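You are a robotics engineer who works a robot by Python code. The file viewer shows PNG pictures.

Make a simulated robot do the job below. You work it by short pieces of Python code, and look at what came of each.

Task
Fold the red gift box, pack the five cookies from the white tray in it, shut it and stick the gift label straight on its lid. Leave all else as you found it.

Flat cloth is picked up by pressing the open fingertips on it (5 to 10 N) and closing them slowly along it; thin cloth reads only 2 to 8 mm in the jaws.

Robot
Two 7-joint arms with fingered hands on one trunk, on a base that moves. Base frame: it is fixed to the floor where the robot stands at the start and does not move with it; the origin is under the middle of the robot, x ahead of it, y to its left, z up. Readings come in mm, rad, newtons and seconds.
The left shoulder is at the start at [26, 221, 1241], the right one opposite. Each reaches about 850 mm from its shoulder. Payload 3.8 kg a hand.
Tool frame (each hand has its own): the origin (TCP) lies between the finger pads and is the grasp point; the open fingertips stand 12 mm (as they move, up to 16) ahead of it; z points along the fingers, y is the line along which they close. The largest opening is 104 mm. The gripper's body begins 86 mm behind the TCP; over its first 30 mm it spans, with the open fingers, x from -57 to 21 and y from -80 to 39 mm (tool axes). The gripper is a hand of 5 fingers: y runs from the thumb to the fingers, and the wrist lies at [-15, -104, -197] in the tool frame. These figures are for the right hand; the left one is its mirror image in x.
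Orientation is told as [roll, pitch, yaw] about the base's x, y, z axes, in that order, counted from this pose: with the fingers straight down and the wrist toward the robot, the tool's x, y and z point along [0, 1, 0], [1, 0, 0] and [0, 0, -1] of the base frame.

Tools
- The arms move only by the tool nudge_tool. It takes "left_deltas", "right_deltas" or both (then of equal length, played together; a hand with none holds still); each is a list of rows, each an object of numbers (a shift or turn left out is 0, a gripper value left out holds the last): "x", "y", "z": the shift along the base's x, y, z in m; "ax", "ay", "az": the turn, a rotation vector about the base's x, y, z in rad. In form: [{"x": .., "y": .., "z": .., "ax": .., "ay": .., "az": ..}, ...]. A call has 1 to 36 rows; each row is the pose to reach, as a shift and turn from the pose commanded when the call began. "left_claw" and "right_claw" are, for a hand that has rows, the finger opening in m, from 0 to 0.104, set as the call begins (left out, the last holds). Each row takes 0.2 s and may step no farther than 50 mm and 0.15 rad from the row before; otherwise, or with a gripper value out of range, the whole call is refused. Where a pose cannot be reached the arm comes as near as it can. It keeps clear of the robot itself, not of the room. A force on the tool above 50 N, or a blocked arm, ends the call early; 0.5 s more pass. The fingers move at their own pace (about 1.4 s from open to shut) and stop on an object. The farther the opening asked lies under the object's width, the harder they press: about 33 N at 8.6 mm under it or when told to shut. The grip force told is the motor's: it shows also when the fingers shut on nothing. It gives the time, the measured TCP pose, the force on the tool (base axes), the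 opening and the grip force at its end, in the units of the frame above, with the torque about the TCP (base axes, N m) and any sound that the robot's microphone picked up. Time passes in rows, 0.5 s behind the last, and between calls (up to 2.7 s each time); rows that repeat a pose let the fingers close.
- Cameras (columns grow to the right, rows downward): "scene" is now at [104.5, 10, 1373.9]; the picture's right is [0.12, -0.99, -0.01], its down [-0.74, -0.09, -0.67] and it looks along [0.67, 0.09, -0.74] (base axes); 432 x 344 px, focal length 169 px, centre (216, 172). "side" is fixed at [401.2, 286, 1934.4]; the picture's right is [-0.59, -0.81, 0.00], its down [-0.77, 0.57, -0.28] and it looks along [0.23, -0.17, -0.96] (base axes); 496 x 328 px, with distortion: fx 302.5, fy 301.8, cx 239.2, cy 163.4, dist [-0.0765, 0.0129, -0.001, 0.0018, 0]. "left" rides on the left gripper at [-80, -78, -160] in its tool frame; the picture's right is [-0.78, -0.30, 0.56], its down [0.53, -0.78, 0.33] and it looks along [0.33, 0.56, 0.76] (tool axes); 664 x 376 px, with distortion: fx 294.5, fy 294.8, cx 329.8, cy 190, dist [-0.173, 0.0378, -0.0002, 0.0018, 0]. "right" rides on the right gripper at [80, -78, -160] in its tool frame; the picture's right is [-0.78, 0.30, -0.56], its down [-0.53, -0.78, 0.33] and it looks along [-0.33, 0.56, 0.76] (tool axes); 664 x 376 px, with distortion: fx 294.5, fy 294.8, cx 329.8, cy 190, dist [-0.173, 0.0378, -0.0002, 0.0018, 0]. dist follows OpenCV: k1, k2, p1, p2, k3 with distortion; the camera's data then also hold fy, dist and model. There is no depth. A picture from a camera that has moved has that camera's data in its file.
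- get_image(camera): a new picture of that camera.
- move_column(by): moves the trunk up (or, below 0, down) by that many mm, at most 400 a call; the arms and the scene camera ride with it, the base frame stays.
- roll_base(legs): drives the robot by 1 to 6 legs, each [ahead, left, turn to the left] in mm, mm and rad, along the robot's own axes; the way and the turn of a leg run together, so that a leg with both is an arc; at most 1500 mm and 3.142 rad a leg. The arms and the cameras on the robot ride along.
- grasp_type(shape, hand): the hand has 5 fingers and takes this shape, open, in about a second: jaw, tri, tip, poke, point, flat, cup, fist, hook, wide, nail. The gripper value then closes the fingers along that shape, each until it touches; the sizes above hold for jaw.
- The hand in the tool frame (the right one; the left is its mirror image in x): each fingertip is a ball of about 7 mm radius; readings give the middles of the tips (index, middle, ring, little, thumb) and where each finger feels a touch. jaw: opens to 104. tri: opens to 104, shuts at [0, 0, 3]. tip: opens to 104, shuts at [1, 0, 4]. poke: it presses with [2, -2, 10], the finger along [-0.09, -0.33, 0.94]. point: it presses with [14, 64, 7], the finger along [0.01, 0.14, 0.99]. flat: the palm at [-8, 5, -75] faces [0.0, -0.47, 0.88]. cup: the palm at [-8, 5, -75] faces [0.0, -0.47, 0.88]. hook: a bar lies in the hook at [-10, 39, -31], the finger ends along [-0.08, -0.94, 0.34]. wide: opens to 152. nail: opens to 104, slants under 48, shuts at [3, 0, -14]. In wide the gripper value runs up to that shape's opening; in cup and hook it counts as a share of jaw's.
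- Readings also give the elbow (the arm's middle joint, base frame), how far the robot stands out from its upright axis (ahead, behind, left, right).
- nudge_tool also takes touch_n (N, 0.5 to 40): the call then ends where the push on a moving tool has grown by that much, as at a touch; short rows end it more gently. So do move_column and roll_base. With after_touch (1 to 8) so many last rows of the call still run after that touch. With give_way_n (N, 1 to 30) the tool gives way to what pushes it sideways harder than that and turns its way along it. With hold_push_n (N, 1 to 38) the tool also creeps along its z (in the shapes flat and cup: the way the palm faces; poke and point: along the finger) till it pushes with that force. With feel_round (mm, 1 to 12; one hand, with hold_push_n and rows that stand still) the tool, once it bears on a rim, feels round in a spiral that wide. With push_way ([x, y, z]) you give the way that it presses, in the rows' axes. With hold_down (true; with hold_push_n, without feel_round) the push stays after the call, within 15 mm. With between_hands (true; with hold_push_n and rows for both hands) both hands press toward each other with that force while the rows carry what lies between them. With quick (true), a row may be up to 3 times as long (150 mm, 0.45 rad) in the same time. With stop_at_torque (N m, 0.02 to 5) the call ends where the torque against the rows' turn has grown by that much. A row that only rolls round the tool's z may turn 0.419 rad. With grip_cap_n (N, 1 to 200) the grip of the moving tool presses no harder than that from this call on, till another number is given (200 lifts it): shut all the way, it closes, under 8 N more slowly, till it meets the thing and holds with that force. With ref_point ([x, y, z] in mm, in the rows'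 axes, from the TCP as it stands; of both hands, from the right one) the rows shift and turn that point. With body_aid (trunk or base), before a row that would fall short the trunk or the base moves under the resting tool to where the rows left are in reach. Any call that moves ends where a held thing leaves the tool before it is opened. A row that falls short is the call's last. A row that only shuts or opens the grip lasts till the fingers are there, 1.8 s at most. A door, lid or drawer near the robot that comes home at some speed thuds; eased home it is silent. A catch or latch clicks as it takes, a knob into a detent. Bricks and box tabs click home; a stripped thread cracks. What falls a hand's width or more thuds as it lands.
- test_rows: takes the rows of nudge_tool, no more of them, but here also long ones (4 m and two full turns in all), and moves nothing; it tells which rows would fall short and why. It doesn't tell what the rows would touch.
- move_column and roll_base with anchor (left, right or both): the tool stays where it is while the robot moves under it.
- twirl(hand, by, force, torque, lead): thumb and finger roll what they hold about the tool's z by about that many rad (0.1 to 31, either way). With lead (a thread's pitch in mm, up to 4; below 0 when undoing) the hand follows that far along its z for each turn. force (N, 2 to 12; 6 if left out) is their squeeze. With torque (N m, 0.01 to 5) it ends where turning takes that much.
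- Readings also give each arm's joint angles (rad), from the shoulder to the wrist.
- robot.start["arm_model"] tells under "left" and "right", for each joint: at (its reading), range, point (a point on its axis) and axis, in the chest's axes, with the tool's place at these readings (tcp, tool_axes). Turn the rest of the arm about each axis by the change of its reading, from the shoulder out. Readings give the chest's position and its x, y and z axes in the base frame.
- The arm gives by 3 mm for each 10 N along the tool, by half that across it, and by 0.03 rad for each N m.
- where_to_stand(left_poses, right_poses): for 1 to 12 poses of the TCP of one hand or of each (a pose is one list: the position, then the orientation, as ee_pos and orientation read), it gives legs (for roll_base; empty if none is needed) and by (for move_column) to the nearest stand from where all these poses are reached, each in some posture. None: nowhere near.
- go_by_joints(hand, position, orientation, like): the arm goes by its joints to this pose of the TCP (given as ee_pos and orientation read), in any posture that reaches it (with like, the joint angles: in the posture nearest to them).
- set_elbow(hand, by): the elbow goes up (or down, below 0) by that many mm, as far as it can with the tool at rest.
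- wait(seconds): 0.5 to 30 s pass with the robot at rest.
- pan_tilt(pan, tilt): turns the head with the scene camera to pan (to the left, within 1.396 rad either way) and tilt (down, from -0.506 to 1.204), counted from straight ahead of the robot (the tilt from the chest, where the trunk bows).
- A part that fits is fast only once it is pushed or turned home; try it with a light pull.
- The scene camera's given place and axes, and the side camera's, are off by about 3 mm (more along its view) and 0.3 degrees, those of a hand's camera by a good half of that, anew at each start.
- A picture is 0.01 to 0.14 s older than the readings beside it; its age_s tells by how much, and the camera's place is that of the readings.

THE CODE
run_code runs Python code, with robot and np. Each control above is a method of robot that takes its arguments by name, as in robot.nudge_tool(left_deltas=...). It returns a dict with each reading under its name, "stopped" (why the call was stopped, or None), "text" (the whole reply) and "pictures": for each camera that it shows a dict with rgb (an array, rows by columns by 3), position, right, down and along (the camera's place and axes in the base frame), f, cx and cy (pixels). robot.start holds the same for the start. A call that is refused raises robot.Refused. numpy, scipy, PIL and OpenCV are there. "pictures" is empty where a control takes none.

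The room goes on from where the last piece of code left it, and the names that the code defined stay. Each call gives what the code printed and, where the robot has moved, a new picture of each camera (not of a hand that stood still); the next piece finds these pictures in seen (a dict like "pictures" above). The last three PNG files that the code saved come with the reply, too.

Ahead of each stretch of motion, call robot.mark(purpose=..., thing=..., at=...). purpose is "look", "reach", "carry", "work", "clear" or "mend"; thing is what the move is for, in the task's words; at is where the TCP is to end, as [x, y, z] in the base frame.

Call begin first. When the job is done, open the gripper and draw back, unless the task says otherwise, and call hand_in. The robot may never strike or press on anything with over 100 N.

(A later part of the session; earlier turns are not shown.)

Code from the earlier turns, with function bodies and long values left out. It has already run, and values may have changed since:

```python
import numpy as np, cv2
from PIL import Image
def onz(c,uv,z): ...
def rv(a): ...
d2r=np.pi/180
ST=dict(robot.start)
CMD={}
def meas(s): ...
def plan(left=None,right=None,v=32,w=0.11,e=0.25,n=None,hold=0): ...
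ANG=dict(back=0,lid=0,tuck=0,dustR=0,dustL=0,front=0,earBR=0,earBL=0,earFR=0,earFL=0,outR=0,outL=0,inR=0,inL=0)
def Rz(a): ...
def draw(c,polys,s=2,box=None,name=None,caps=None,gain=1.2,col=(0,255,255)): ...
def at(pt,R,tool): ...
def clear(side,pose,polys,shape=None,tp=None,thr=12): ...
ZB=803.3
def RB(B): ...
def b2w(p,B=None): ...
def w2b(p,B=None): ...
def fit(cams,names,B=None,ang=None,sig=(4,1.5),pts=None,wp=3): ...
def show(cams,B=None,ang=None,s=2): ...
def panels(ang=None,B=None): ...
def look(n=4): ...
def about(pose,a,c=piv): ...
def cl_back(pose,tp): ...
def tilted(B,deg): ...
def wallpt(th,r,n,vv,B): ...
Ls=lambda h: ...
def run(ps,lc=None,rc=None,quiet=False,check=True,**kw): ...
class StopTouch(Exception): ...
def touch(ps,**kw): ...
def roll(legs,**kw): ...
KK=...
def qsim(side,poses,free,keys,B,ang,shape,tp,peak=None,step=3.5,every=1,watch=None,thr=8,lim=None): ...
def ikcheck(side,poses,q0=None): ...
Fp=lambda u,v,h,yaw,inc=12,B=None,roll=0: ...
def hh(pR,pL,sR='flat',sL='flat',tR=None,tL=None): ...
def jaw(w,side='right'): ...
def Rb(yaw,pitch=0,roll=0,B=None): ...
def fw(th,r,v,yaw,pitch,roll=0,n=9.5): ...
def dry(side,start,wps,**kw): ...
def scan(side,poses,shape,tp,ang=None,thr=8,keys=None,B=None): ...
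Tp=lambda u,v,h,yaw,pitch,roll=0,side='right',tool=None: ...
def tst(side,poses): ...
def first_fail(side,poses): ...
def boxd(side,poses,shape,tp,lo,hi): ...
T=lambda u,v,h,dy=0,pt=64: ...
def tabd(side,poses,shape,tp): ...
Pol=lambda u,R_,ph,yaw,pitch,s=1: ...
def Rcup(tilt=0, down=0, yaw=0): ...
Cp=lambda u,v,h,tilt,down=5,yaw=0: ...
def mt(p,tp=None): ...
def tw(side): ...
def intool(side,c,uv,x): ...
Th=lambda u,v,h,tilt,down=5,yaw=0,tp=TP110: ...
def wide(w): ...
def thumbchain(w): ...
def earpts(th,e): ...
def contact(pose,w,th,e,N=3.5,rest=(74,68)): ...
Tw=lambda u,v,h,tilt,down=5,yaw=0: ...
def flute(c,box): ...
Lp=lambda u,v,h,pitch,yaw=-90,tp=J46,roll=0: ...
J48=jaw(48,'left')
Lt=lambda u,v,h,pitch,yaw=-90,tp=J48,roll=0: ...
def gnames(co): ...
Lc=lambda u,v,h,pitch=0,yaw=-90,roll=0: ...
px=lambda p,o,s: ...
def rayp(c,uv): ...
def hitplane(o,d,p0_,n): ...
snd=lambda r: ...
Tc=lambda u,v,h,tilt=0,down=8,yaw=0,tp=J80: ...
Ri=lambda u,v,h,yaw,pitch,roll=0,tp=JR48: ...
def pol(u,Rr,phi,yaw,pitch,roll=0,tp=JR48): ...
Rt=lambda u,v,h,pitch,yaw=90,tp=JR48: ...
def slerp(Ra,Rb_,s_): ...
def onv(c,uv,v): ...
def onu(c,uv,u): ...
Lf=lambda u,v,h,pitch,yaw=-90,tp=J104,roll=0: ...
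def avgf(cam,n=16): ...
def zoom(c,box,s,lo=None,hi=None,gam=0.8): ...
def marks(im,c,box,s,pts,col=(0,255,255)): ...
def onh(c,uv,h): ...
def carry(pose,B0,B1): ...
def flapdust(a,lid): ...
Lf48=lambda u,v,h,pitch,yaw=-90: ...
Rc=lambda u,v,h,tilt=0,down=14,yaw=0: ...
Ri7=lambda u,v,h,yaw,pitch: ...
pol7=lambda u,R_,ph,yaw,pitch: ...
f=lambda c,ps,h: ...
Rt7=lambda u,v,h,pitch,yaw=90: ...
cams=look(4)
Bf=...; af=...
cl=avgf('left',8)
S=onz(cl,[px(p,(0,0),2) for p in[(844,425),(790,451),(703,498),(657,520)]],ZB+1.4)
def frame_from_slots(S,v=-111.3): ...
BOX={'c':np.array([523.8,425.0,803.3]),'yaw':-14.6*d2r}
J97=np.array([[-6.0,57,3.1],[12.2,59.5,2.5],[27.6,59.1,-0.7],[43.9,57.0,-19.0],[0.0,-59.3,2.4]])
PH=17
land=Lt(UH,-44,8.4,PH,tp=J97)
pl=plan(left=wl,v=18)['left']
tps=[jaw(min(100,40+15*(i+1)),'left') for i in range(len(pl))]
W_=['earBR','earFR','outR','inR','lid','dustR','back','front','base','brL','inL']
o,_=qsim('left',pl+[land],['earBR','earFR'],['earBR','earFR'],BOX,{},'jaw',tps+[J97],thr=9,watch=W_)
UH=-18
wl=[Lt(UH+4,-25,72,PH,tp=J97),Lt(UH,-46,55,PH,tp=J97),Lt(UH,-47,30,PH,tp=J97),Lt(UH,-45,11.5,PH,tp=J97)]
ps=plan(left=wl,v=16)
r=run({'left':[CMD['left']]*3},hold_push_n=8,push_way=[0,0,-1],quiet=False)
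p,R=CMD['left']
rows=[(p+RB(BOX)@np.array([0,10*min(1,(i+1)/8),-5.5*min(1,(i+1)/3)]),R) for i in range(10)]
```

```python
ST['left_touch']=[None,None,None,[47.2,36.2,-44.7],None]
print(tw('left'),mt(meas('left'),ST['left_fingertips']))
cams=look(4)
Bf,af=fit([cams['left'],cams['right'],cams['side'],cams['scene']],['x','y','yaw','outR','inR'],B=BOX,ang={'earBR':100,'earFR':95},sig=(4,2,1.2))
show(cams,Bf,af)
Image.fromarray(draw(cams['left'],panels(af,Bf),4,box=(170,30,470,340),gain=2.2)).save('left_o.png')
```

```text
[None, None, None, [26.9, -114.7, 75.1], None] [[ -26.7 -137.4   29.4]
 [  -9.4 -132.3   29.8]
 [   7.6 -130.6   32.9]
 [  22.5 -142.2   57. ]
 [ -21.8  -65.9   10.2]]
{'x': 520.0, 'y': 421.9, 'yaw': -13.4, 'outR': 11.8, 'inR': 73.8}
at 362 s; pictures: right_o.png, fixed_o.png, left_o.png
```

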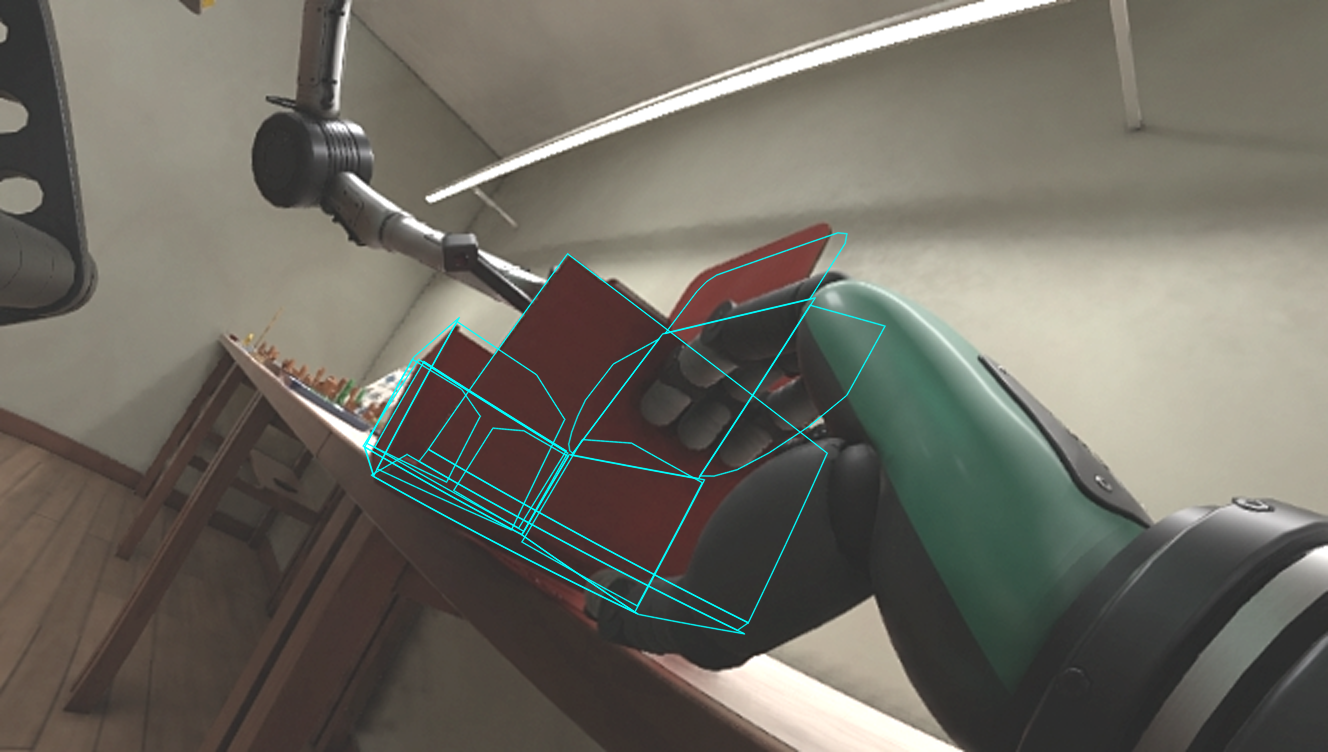

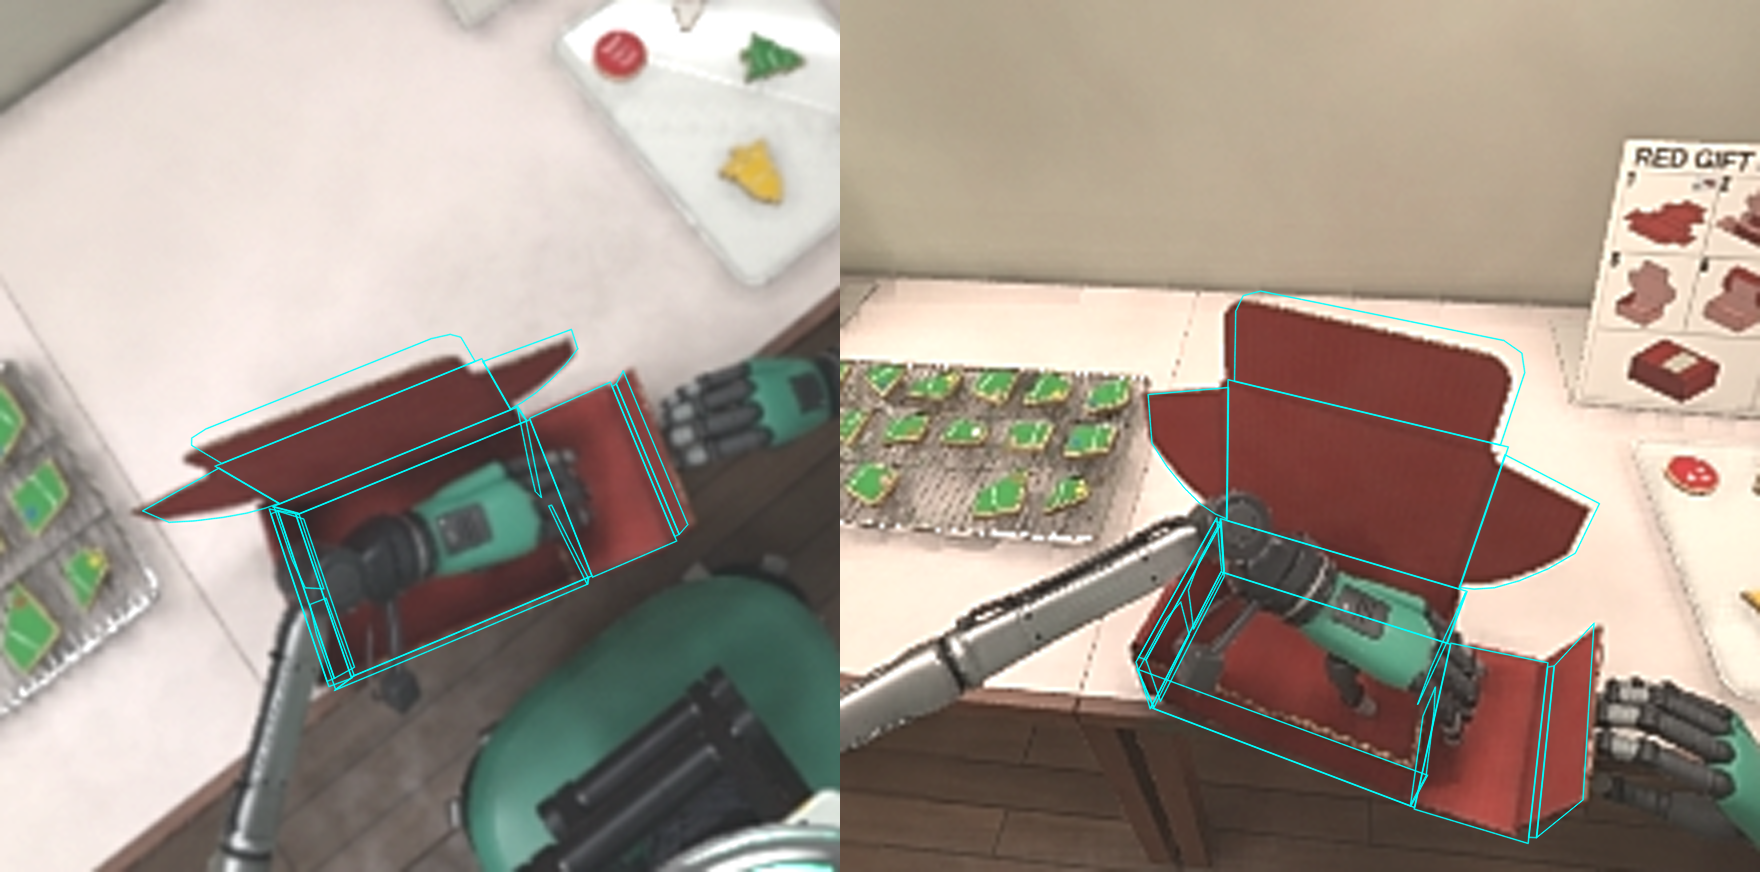

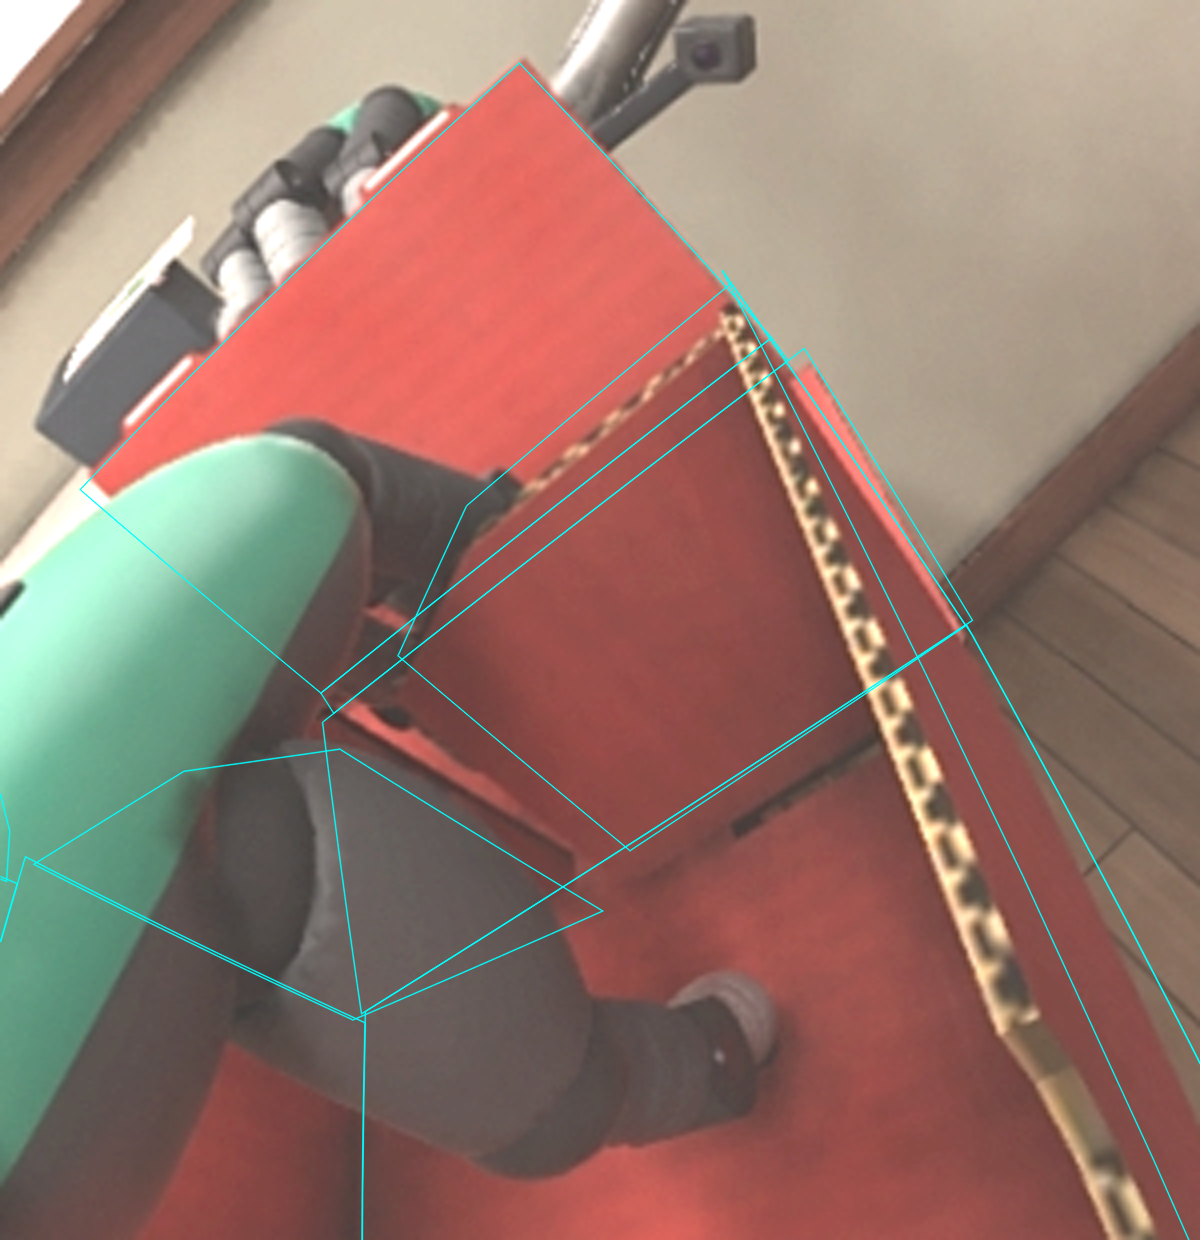

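```python
BOX={'c':np.array([522.0,424.5,803.3]),'yaw':-14.0*d2r}
tpL=np.array(ST['left_fingertips']);t0=mt(meas('left'),tpL)[4];print(t0)
rows=[at(b2w([t0[0],t0[1],t0[2]-1.5*s]),rv(RB(BOX)@np.array([-9*d2r*s,0,0]))@CMD['left'][1],tpL[4]) for s in(0.3,0.65,0.9,1,1,1)]
print(mt(rows[-1],tpL))
try: r=run({'left':rows},hold_push_n=10,push_way=[0,0,-1],hold_down=True)
except RuntimeError as e: print(e)
print(mt(meas('left'),ST['left_fingertips']))
J52=jaw(52);Rt5=lambda u,v,h,pitch,yaw=90:Rt(u,v,h,pitch,yaw,tp=J52)
cams=look(4)
Bf,af=fit([cams['left'],cams['right'],cams['side'],cams['scene']],['x','y','yaw','outR','inR','back','lid'],B=BOX,ang={'earBR':100,'earFR':100,'back':91},sig=(3,1.2))
show(cams,Bf,af)
```

```text
[-20.9 -64.8  10.2]
[[ -26.5 -132.4   38.8]
 [  -9.3 -127.4   38.4]
 [   7.8 -125.4   41.2]
 [  22.6 -133.3   66.9]
 [ -20.9  -64.8    8.7]]
t 363.8 stopped: None
  left pos [481.9 344.2 824. ] rpy [-0.001, -0.45, -1.832] F [-0.3, 2.8, 9.4] M [0.23, -0.05, -0.01] w 48.6 g 0.4 cmd-meas [0. 0. 0.]
   | left_mean force: [0.26, 2.46, 8.52]
   | left_still pressing with: 10
   | left_touch: [-, -, -, [47.3, 36.8, -42.7], [-4.8, -23.8, 9.9]]
   | right_mean force: [0.02, -0.49, -0.14]
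   | left joints allow a turn about the tool's z of: [2.094, -2.269]
[[ -25.6 -124.6   34.5]
 [  -9.  -119.9   30.9]
 [   7.2 -117.6   33.8]
 [  22.8 -131.4   62.6]
 [ -20.   -69.5    9.7]]
{'x': 528.0, 'y': 428.7, 'yaw': -14.6, 'outR': 12.9, 'inR': 64.9, 'back': 88.9, 'lid': -2.6}
at 364 s; pictures: scene, left, side, left_o.png, right_o.png, fixed_o.png
```

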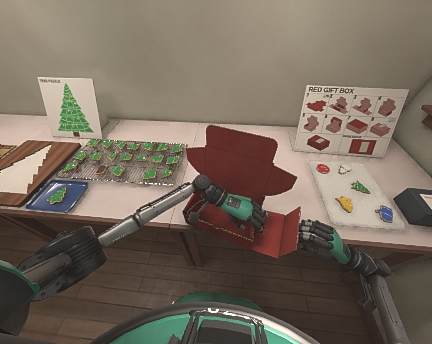

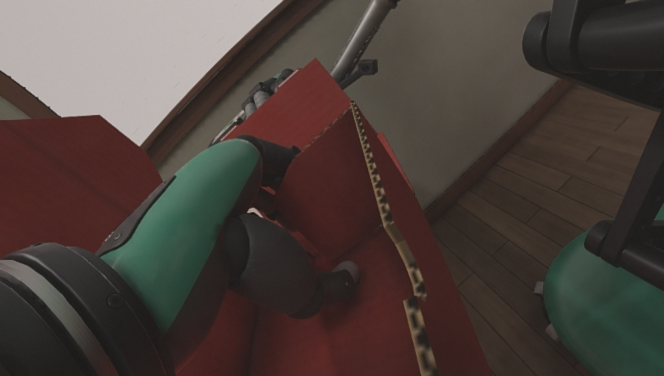

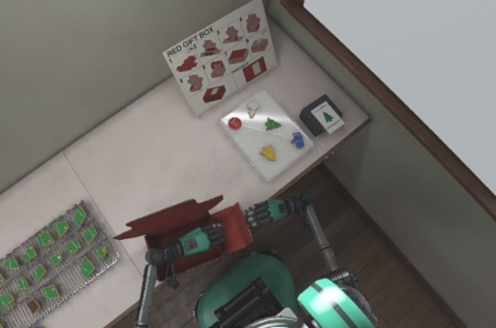

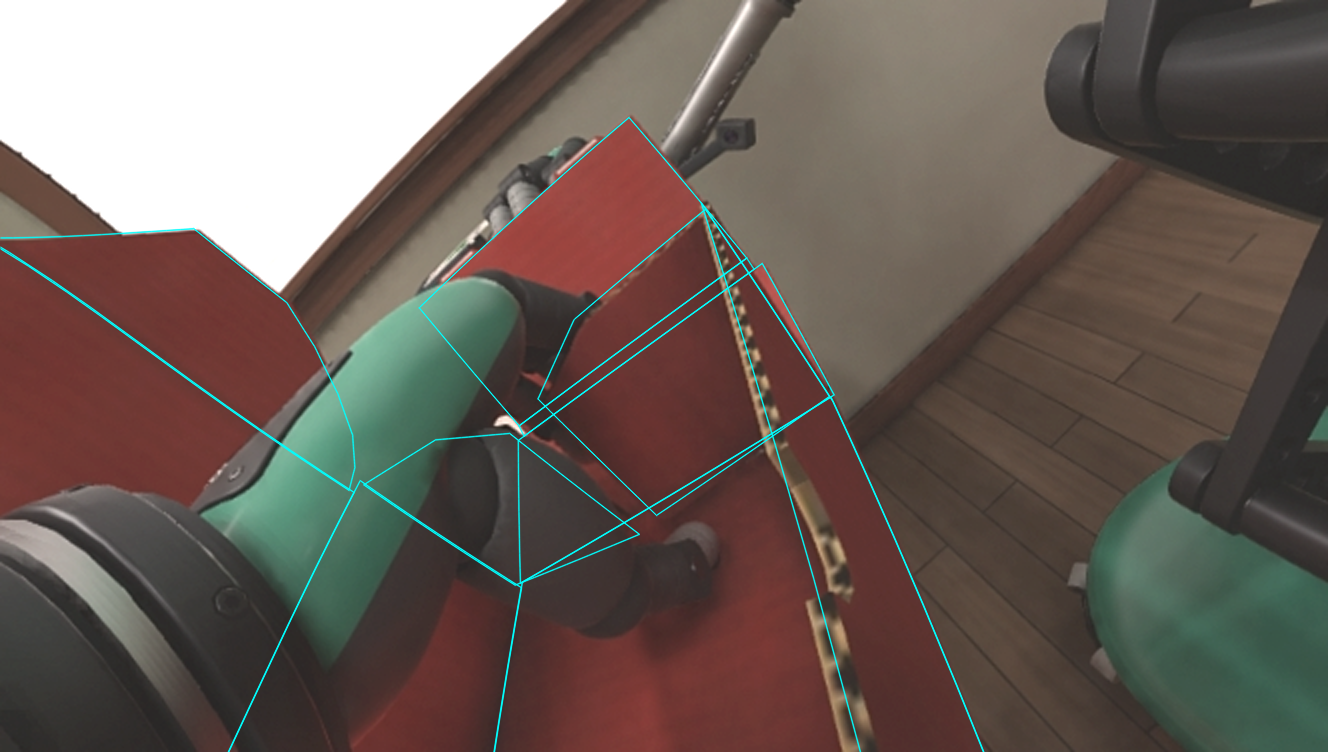

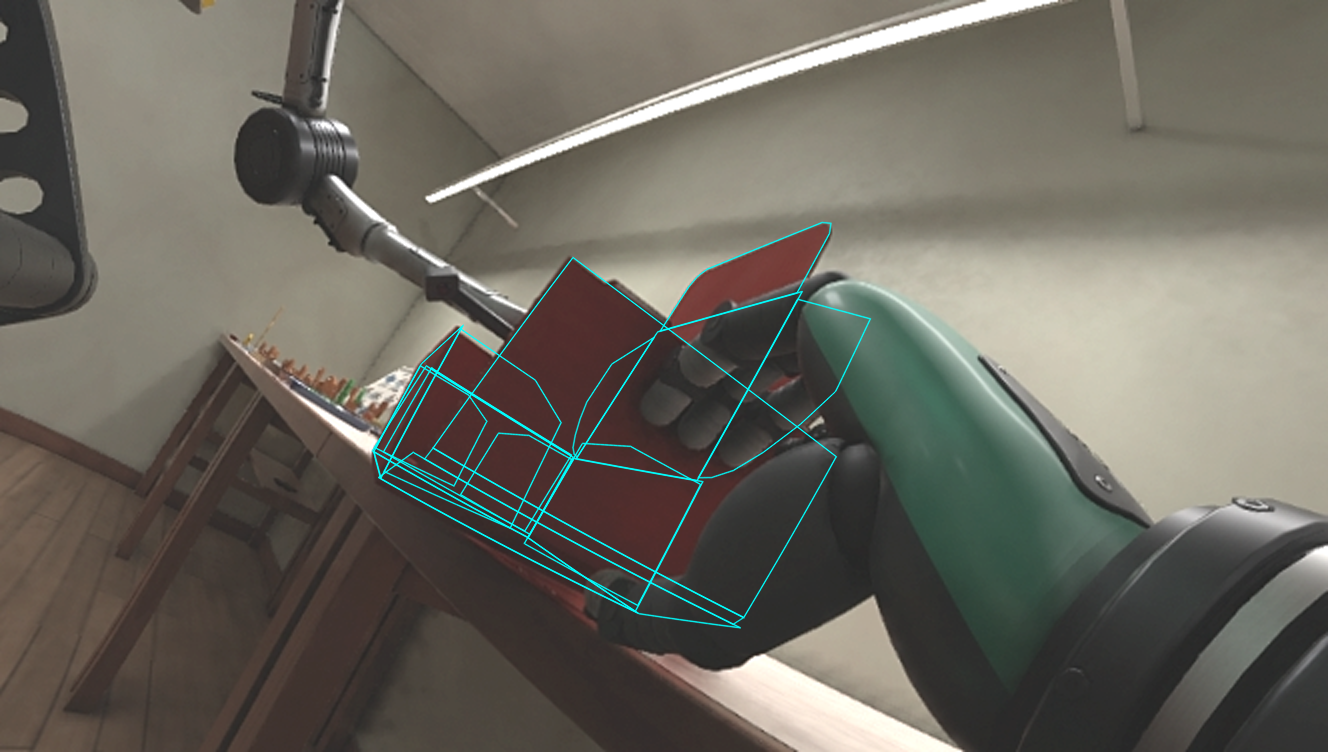

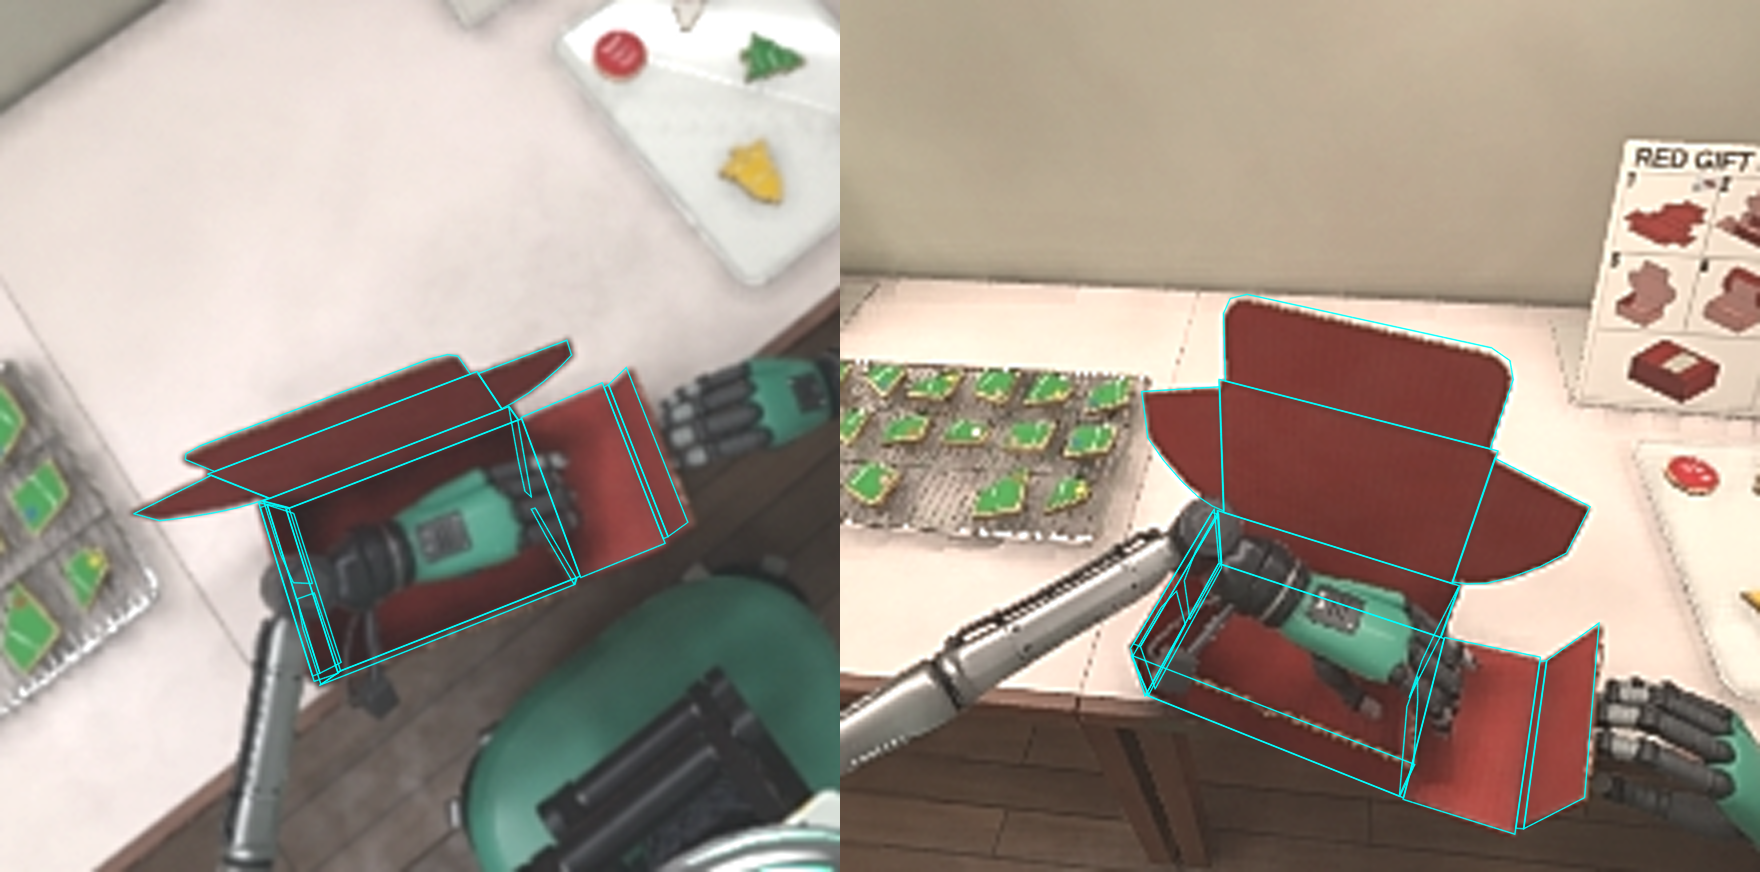

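```python
BOX={'c':np.array([526.0,426.3,803.3]),'yaw':-14.5*d2r};ANG.update(outR=12.5,inR=67,earBR=100,earFR=100,lid=-3,back=89)
tpL=np.array(ST['left_fingertips']);print(mt(meas('left'),tpL),mt(meas('right'),J52))
def th(theta,rad=72): t=theta*d2r;return -117.5-rad*np.cos(t)-8.4*np.sin(t),rad*np.sin(t)-8.4*np.cos(t)
w5=[Rt5(-17,-214,7.5,81,83),Rt5(-17,-194,9,85,83),Rt5(-16,*th(22),85,84)]
w6=[Rt5(-15,*th(34),82,85),Rt5(-13,*th(46),78,86),Rt5(-12,*th(56),74,87)]
p5=plan(right=w5,v=14,w=0.07,e=0.15)['right'];p6=dry('right',p5[-1],w6,v=8,w=0.07,e=0.1)
print(len(p5),len(p6),tst('right',p5+p6),[tabd('right',[p],'wide',J52) for p in p5+p6])
KK['outR']=0.27;KK['inR']=0.12
o4,rest=qsim('right',p5+p6,['outR','inR'],['outR','brR','inR'],BOX,{},'wide',J52,thr=5,watch=['dustR','lid','outR','inR','brR','base','front','back'],peak={'outR':24,'inR':108})
print([{k:v[0] for k,v in clear('left',meas('left'),{k:v for k,v in panels(a).items() if k in('outR','inR')},'jaw',tpL,16).items()} for a in o4])
print([hh(p,meas('left'),'wide','jaw',J52,tpL)[0] for p in p5+p6])
```

```text
[[ -27.9 -127.6   34.5]
 [ -11.4 -122.7   30.9]
 [   4.8 -120.3   33.8]
 [  20.5 -134.    62.6]
 [ -22.8  -72.4    9.7]] [[ -18.3 -223.5   74.4]
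 [  -1.3 -223.8   74.2]
 [  15.  -227.9   76.4]
 [  29.4 -243.4   80.8]
 [ -13.2 -245.6   11. ]]
6 7 ok [16.6, 14.4, 11.9, 9.2, 8.5, 14.4, 15.4, 17.1, 18.6, 19.9, 21.7, 24.2, 27.5]
0 {'outR': 13, 'inR': 68} {'inR': (1, 9)} low 22
1 {'outR': 16, 'inR': 72} {'inR': (1, 9)} low 2
2 {'outR': 20, 'inR': 78} {'inR': (1, 9)} low 2
3 {'outR': 26, 'inR': 85} {'inR': (1, 9)} low 1
4 {'outR': 25, 'inR': 97} {'inR': (1, 9)} low 3
5 {'outR': 26, 'inR': 96} {'inR': (1, 9)} low -22
6 {'outR': 27, 'inR': 95} {'outR': (1, 69), 'inR': (1, 9), 'brR': (5, 68)} low -14
7 {'outR': 32, 'inR': 90} {'outR': (1, 69), 'inR': (1, 9)} low -21
8 {'outR': 37, 'inR': 85} {'outR': (1, 69), 'inR': (1, 9)} low -11
9 {'outR': 42, 'inR': 81} {'outR': (1, 69), 'inR': (1, 9)} low -16
10 {'outR': 47, 'inR': 77} {'outR': (1, 69), 'inR': (1, 9)} low -19
11 {'outR': 52, 'inR': 73} {'outR': (1, 69), 'inR': (1, 9)} low -7
12 {'outR': 56, 'inR': 70} {'outR': (1, 69), 'inR': (1, 9)} low 2
[{}, {}, {}, {}, {}, {}, {}, {'outR': 16.0}, {'outR': 14.0}, {'outR': 11.4}, {'outR': 8.6}, {'outR': 5.8}, {'outR': 3.4}]
[76, 69, 61, 51, 42, 39, 37, 35, 33, 32, 30, 28, 24]
at 364 s; pictures: scene, side
```

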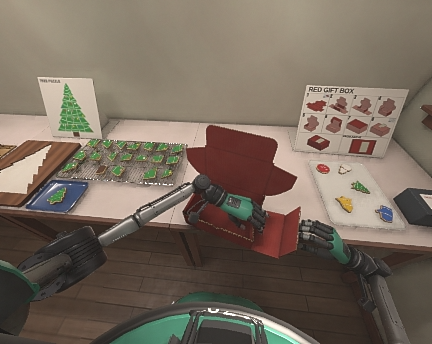

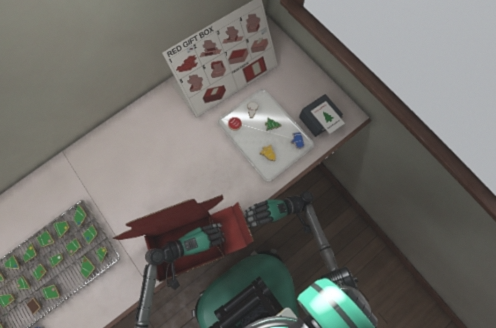

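```python
w5=[Rt5(-18,-214,8,80,80),Rt5(-19,-194,9.5,83,79),Rt5(-18,*th(22),83,79)]
w6=[Rt5(-16,*th(34),81,81),Rt5(-14,*th(46),77,84),Rt5(-12,*th(57),73,86)]
p5=plan(right=w5,v=14,w=0.07,e=0.15)['right'];p6=dry('right',p5[-1],w6,v=8,w=0.07,e=0.1)
print([tabd('right',[p],'wide',J52) for p in p5+p6])
robot.mark(purpose='work',thing='red gift box (roll the right side flap)',at=p6[-1][0].round().tolist())
r=run({'right':p5})
st=touch({'right':p6},touch_n=6)
print(st,ST['left_ft_force'],mt(meas('right'),ST['right_fingertips']))
cams=look(3)
Bf,af=fit([cams['left'],cams['right'],cams['side'],cams['scene']],['x','y','yaw','outR','inR'],B=BOX,ang={'outR':55,'inR':70},sig=(3,1.2))
show(cams,Bf,af)
```

```text
[16.9, 15.2, 13.2, 10.9, 9.9, 15.7, 20.3, 26.0, 29.2, 29.7, 30.2, 31.0, 32.9]
t 366.2 stopped: None
  right pos [462.8 254.4 855.5] rpy [-0.017, -1.448, 1.149] F [-1.5, -1.4, 0.0] M [-0.01, -0.01, 0.03] w 52.7 g 0.1 cmd-meas [-0.43 -3.53  1.03]
   | left_still pressing with: 10
   | left_touch: [[-13.6, 33.5, -47.9], -, -, [46.5, 38.7, -43.5], [-5.7, -23.5, 11.2]]
   | right_touch: [[9.8, 36.3, 12.3], -, -, -, [0.8, -27.7, 5.2]]
   | right joints allow a turn about the tool's z of: [2.618, -1.222]
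t 368.7 stopped: None
  right pos [475.7 279.5 893.6] rpy [0.006, -1.269, 1.243] F [-2.4, -4.0, -1.4] M [-0.06, 0.09, -0.01] w 53.2 g 0.1 cmd-meas [ 0.08 -1.58 -1.25]
   | left_still pressing with: 10
   | left_touch: [[-10.4, 42.3, 11.0], -, -, [47.3, 38.7, -42.0], [-4.7, -23.9, 11.1]]
   | right_touch: [-, -, -, -, [-0.3, -31.7, 7.1]]
   | right joints allow a turn about the tool's z of: [2.094, -1.571]
False [0.7, 3.2, 10.2] [[ -17.3 -141.1  120.7]
 [  -0.2 -141.9  120.9]
 [  17.5 -145.9  122.2]
 [  31.2 -158.9  127.6]
 [ -12.8 -163.2   55.1]]
{'x': 527.6, 'y': 428.9, 'yaw': -14.7, 'outR': 55.6, 'inR': 65.8}
at 369 s; pictures: scene, right, side, left_o.png, right_o.png, fixed_o.png
```

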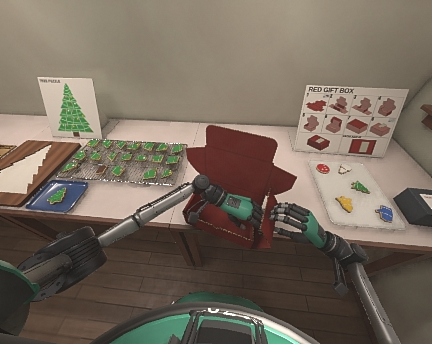

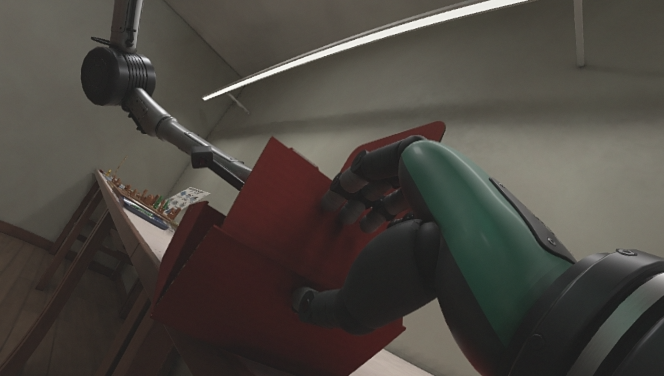

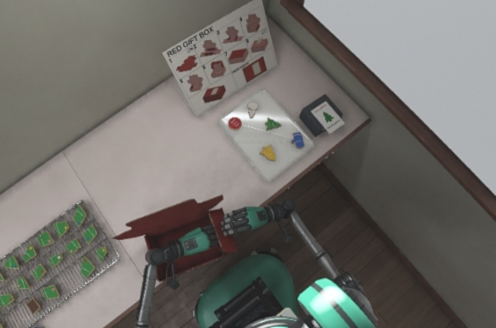

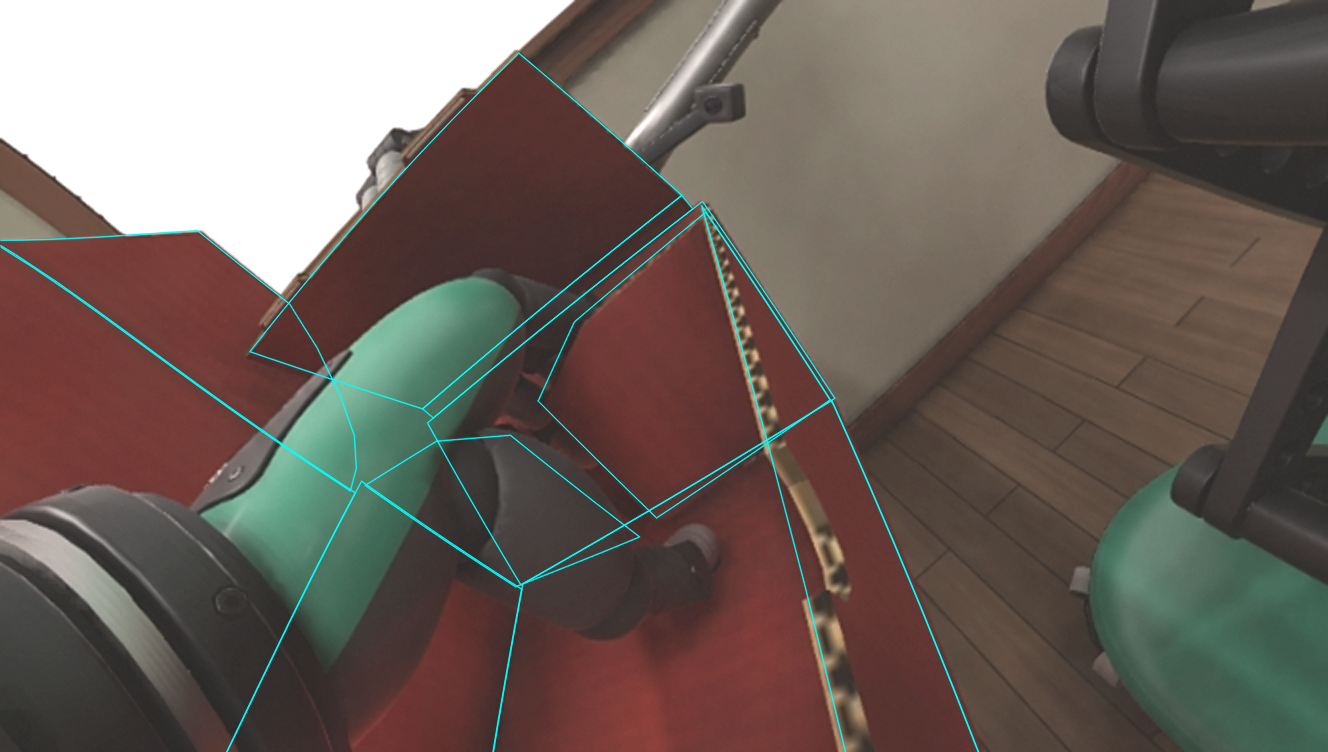

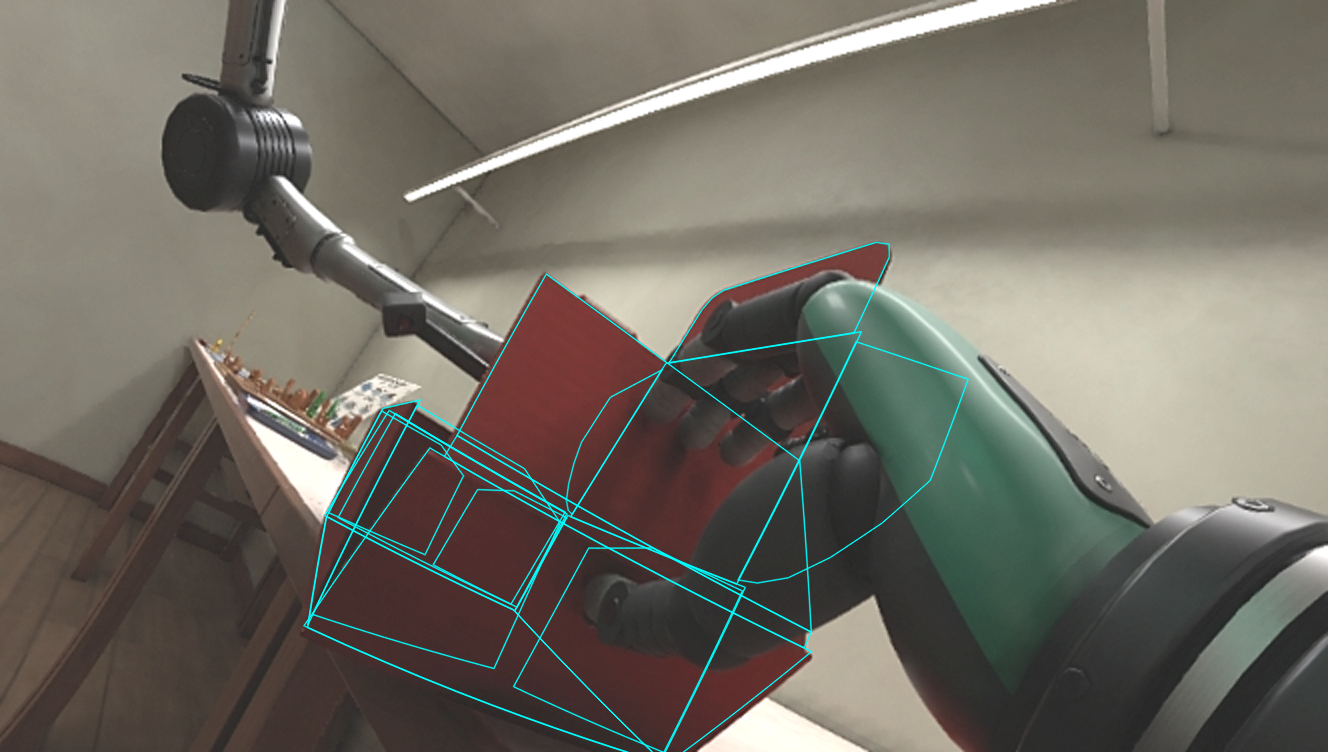

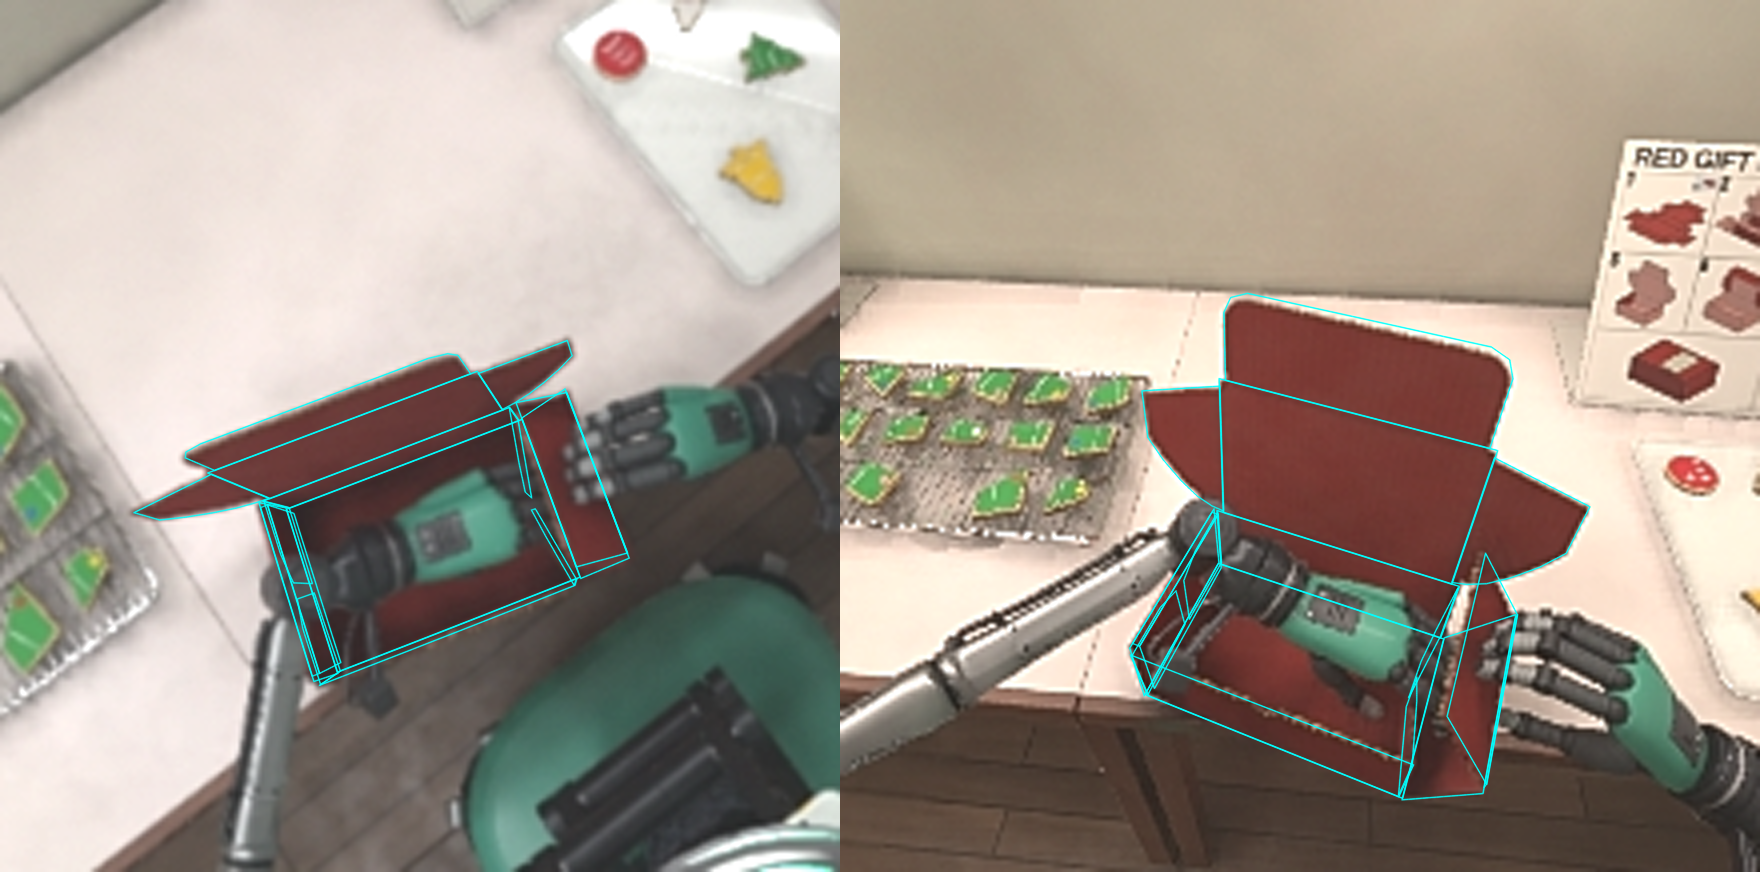

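```python
import inspect
ANG['outR']=55.6;ANG['inR']=66
C=look(6)
show(C)
print(mt(meas('left'),J48));print(mt(meas('right'),J52))
print(ST['left_fingertips'],ST['right_fingertips'])
```

```text
[[ -27.9 -119.8   31.3]
 [ -10.9 -120.2   30.9]
 [   5.6 -119.5   34.9]
 [  20.6 -112.6   48.4]
 [ -21.4  -62.9    4.4]]
[[ -17.  -141.2  120.8]
 [   0.  -141.9  120.6]
 [  16.2 -146.5  122.7]
 [  30.2 -162.5  126.8]
 [ -12.5 -162.4   57.1]]
[[-6.1, 38.8, 3.8], [11.0, 33.3, 4.8], [27.2, 31.0, 1.8], [43.0, 57.0, -19.0], [-0.8, -21.6, 2.0]] [[6.3, 32.9, 3.6], [-10.8, 33.3, 3.9], [-28.7, 33.7, 0.8], [-43.3, 35.3, -12.2], [0.2, -36.1, 2.3]]
at 369 s; pictures: left_o.png, right_o.png, fixed_o.png
```

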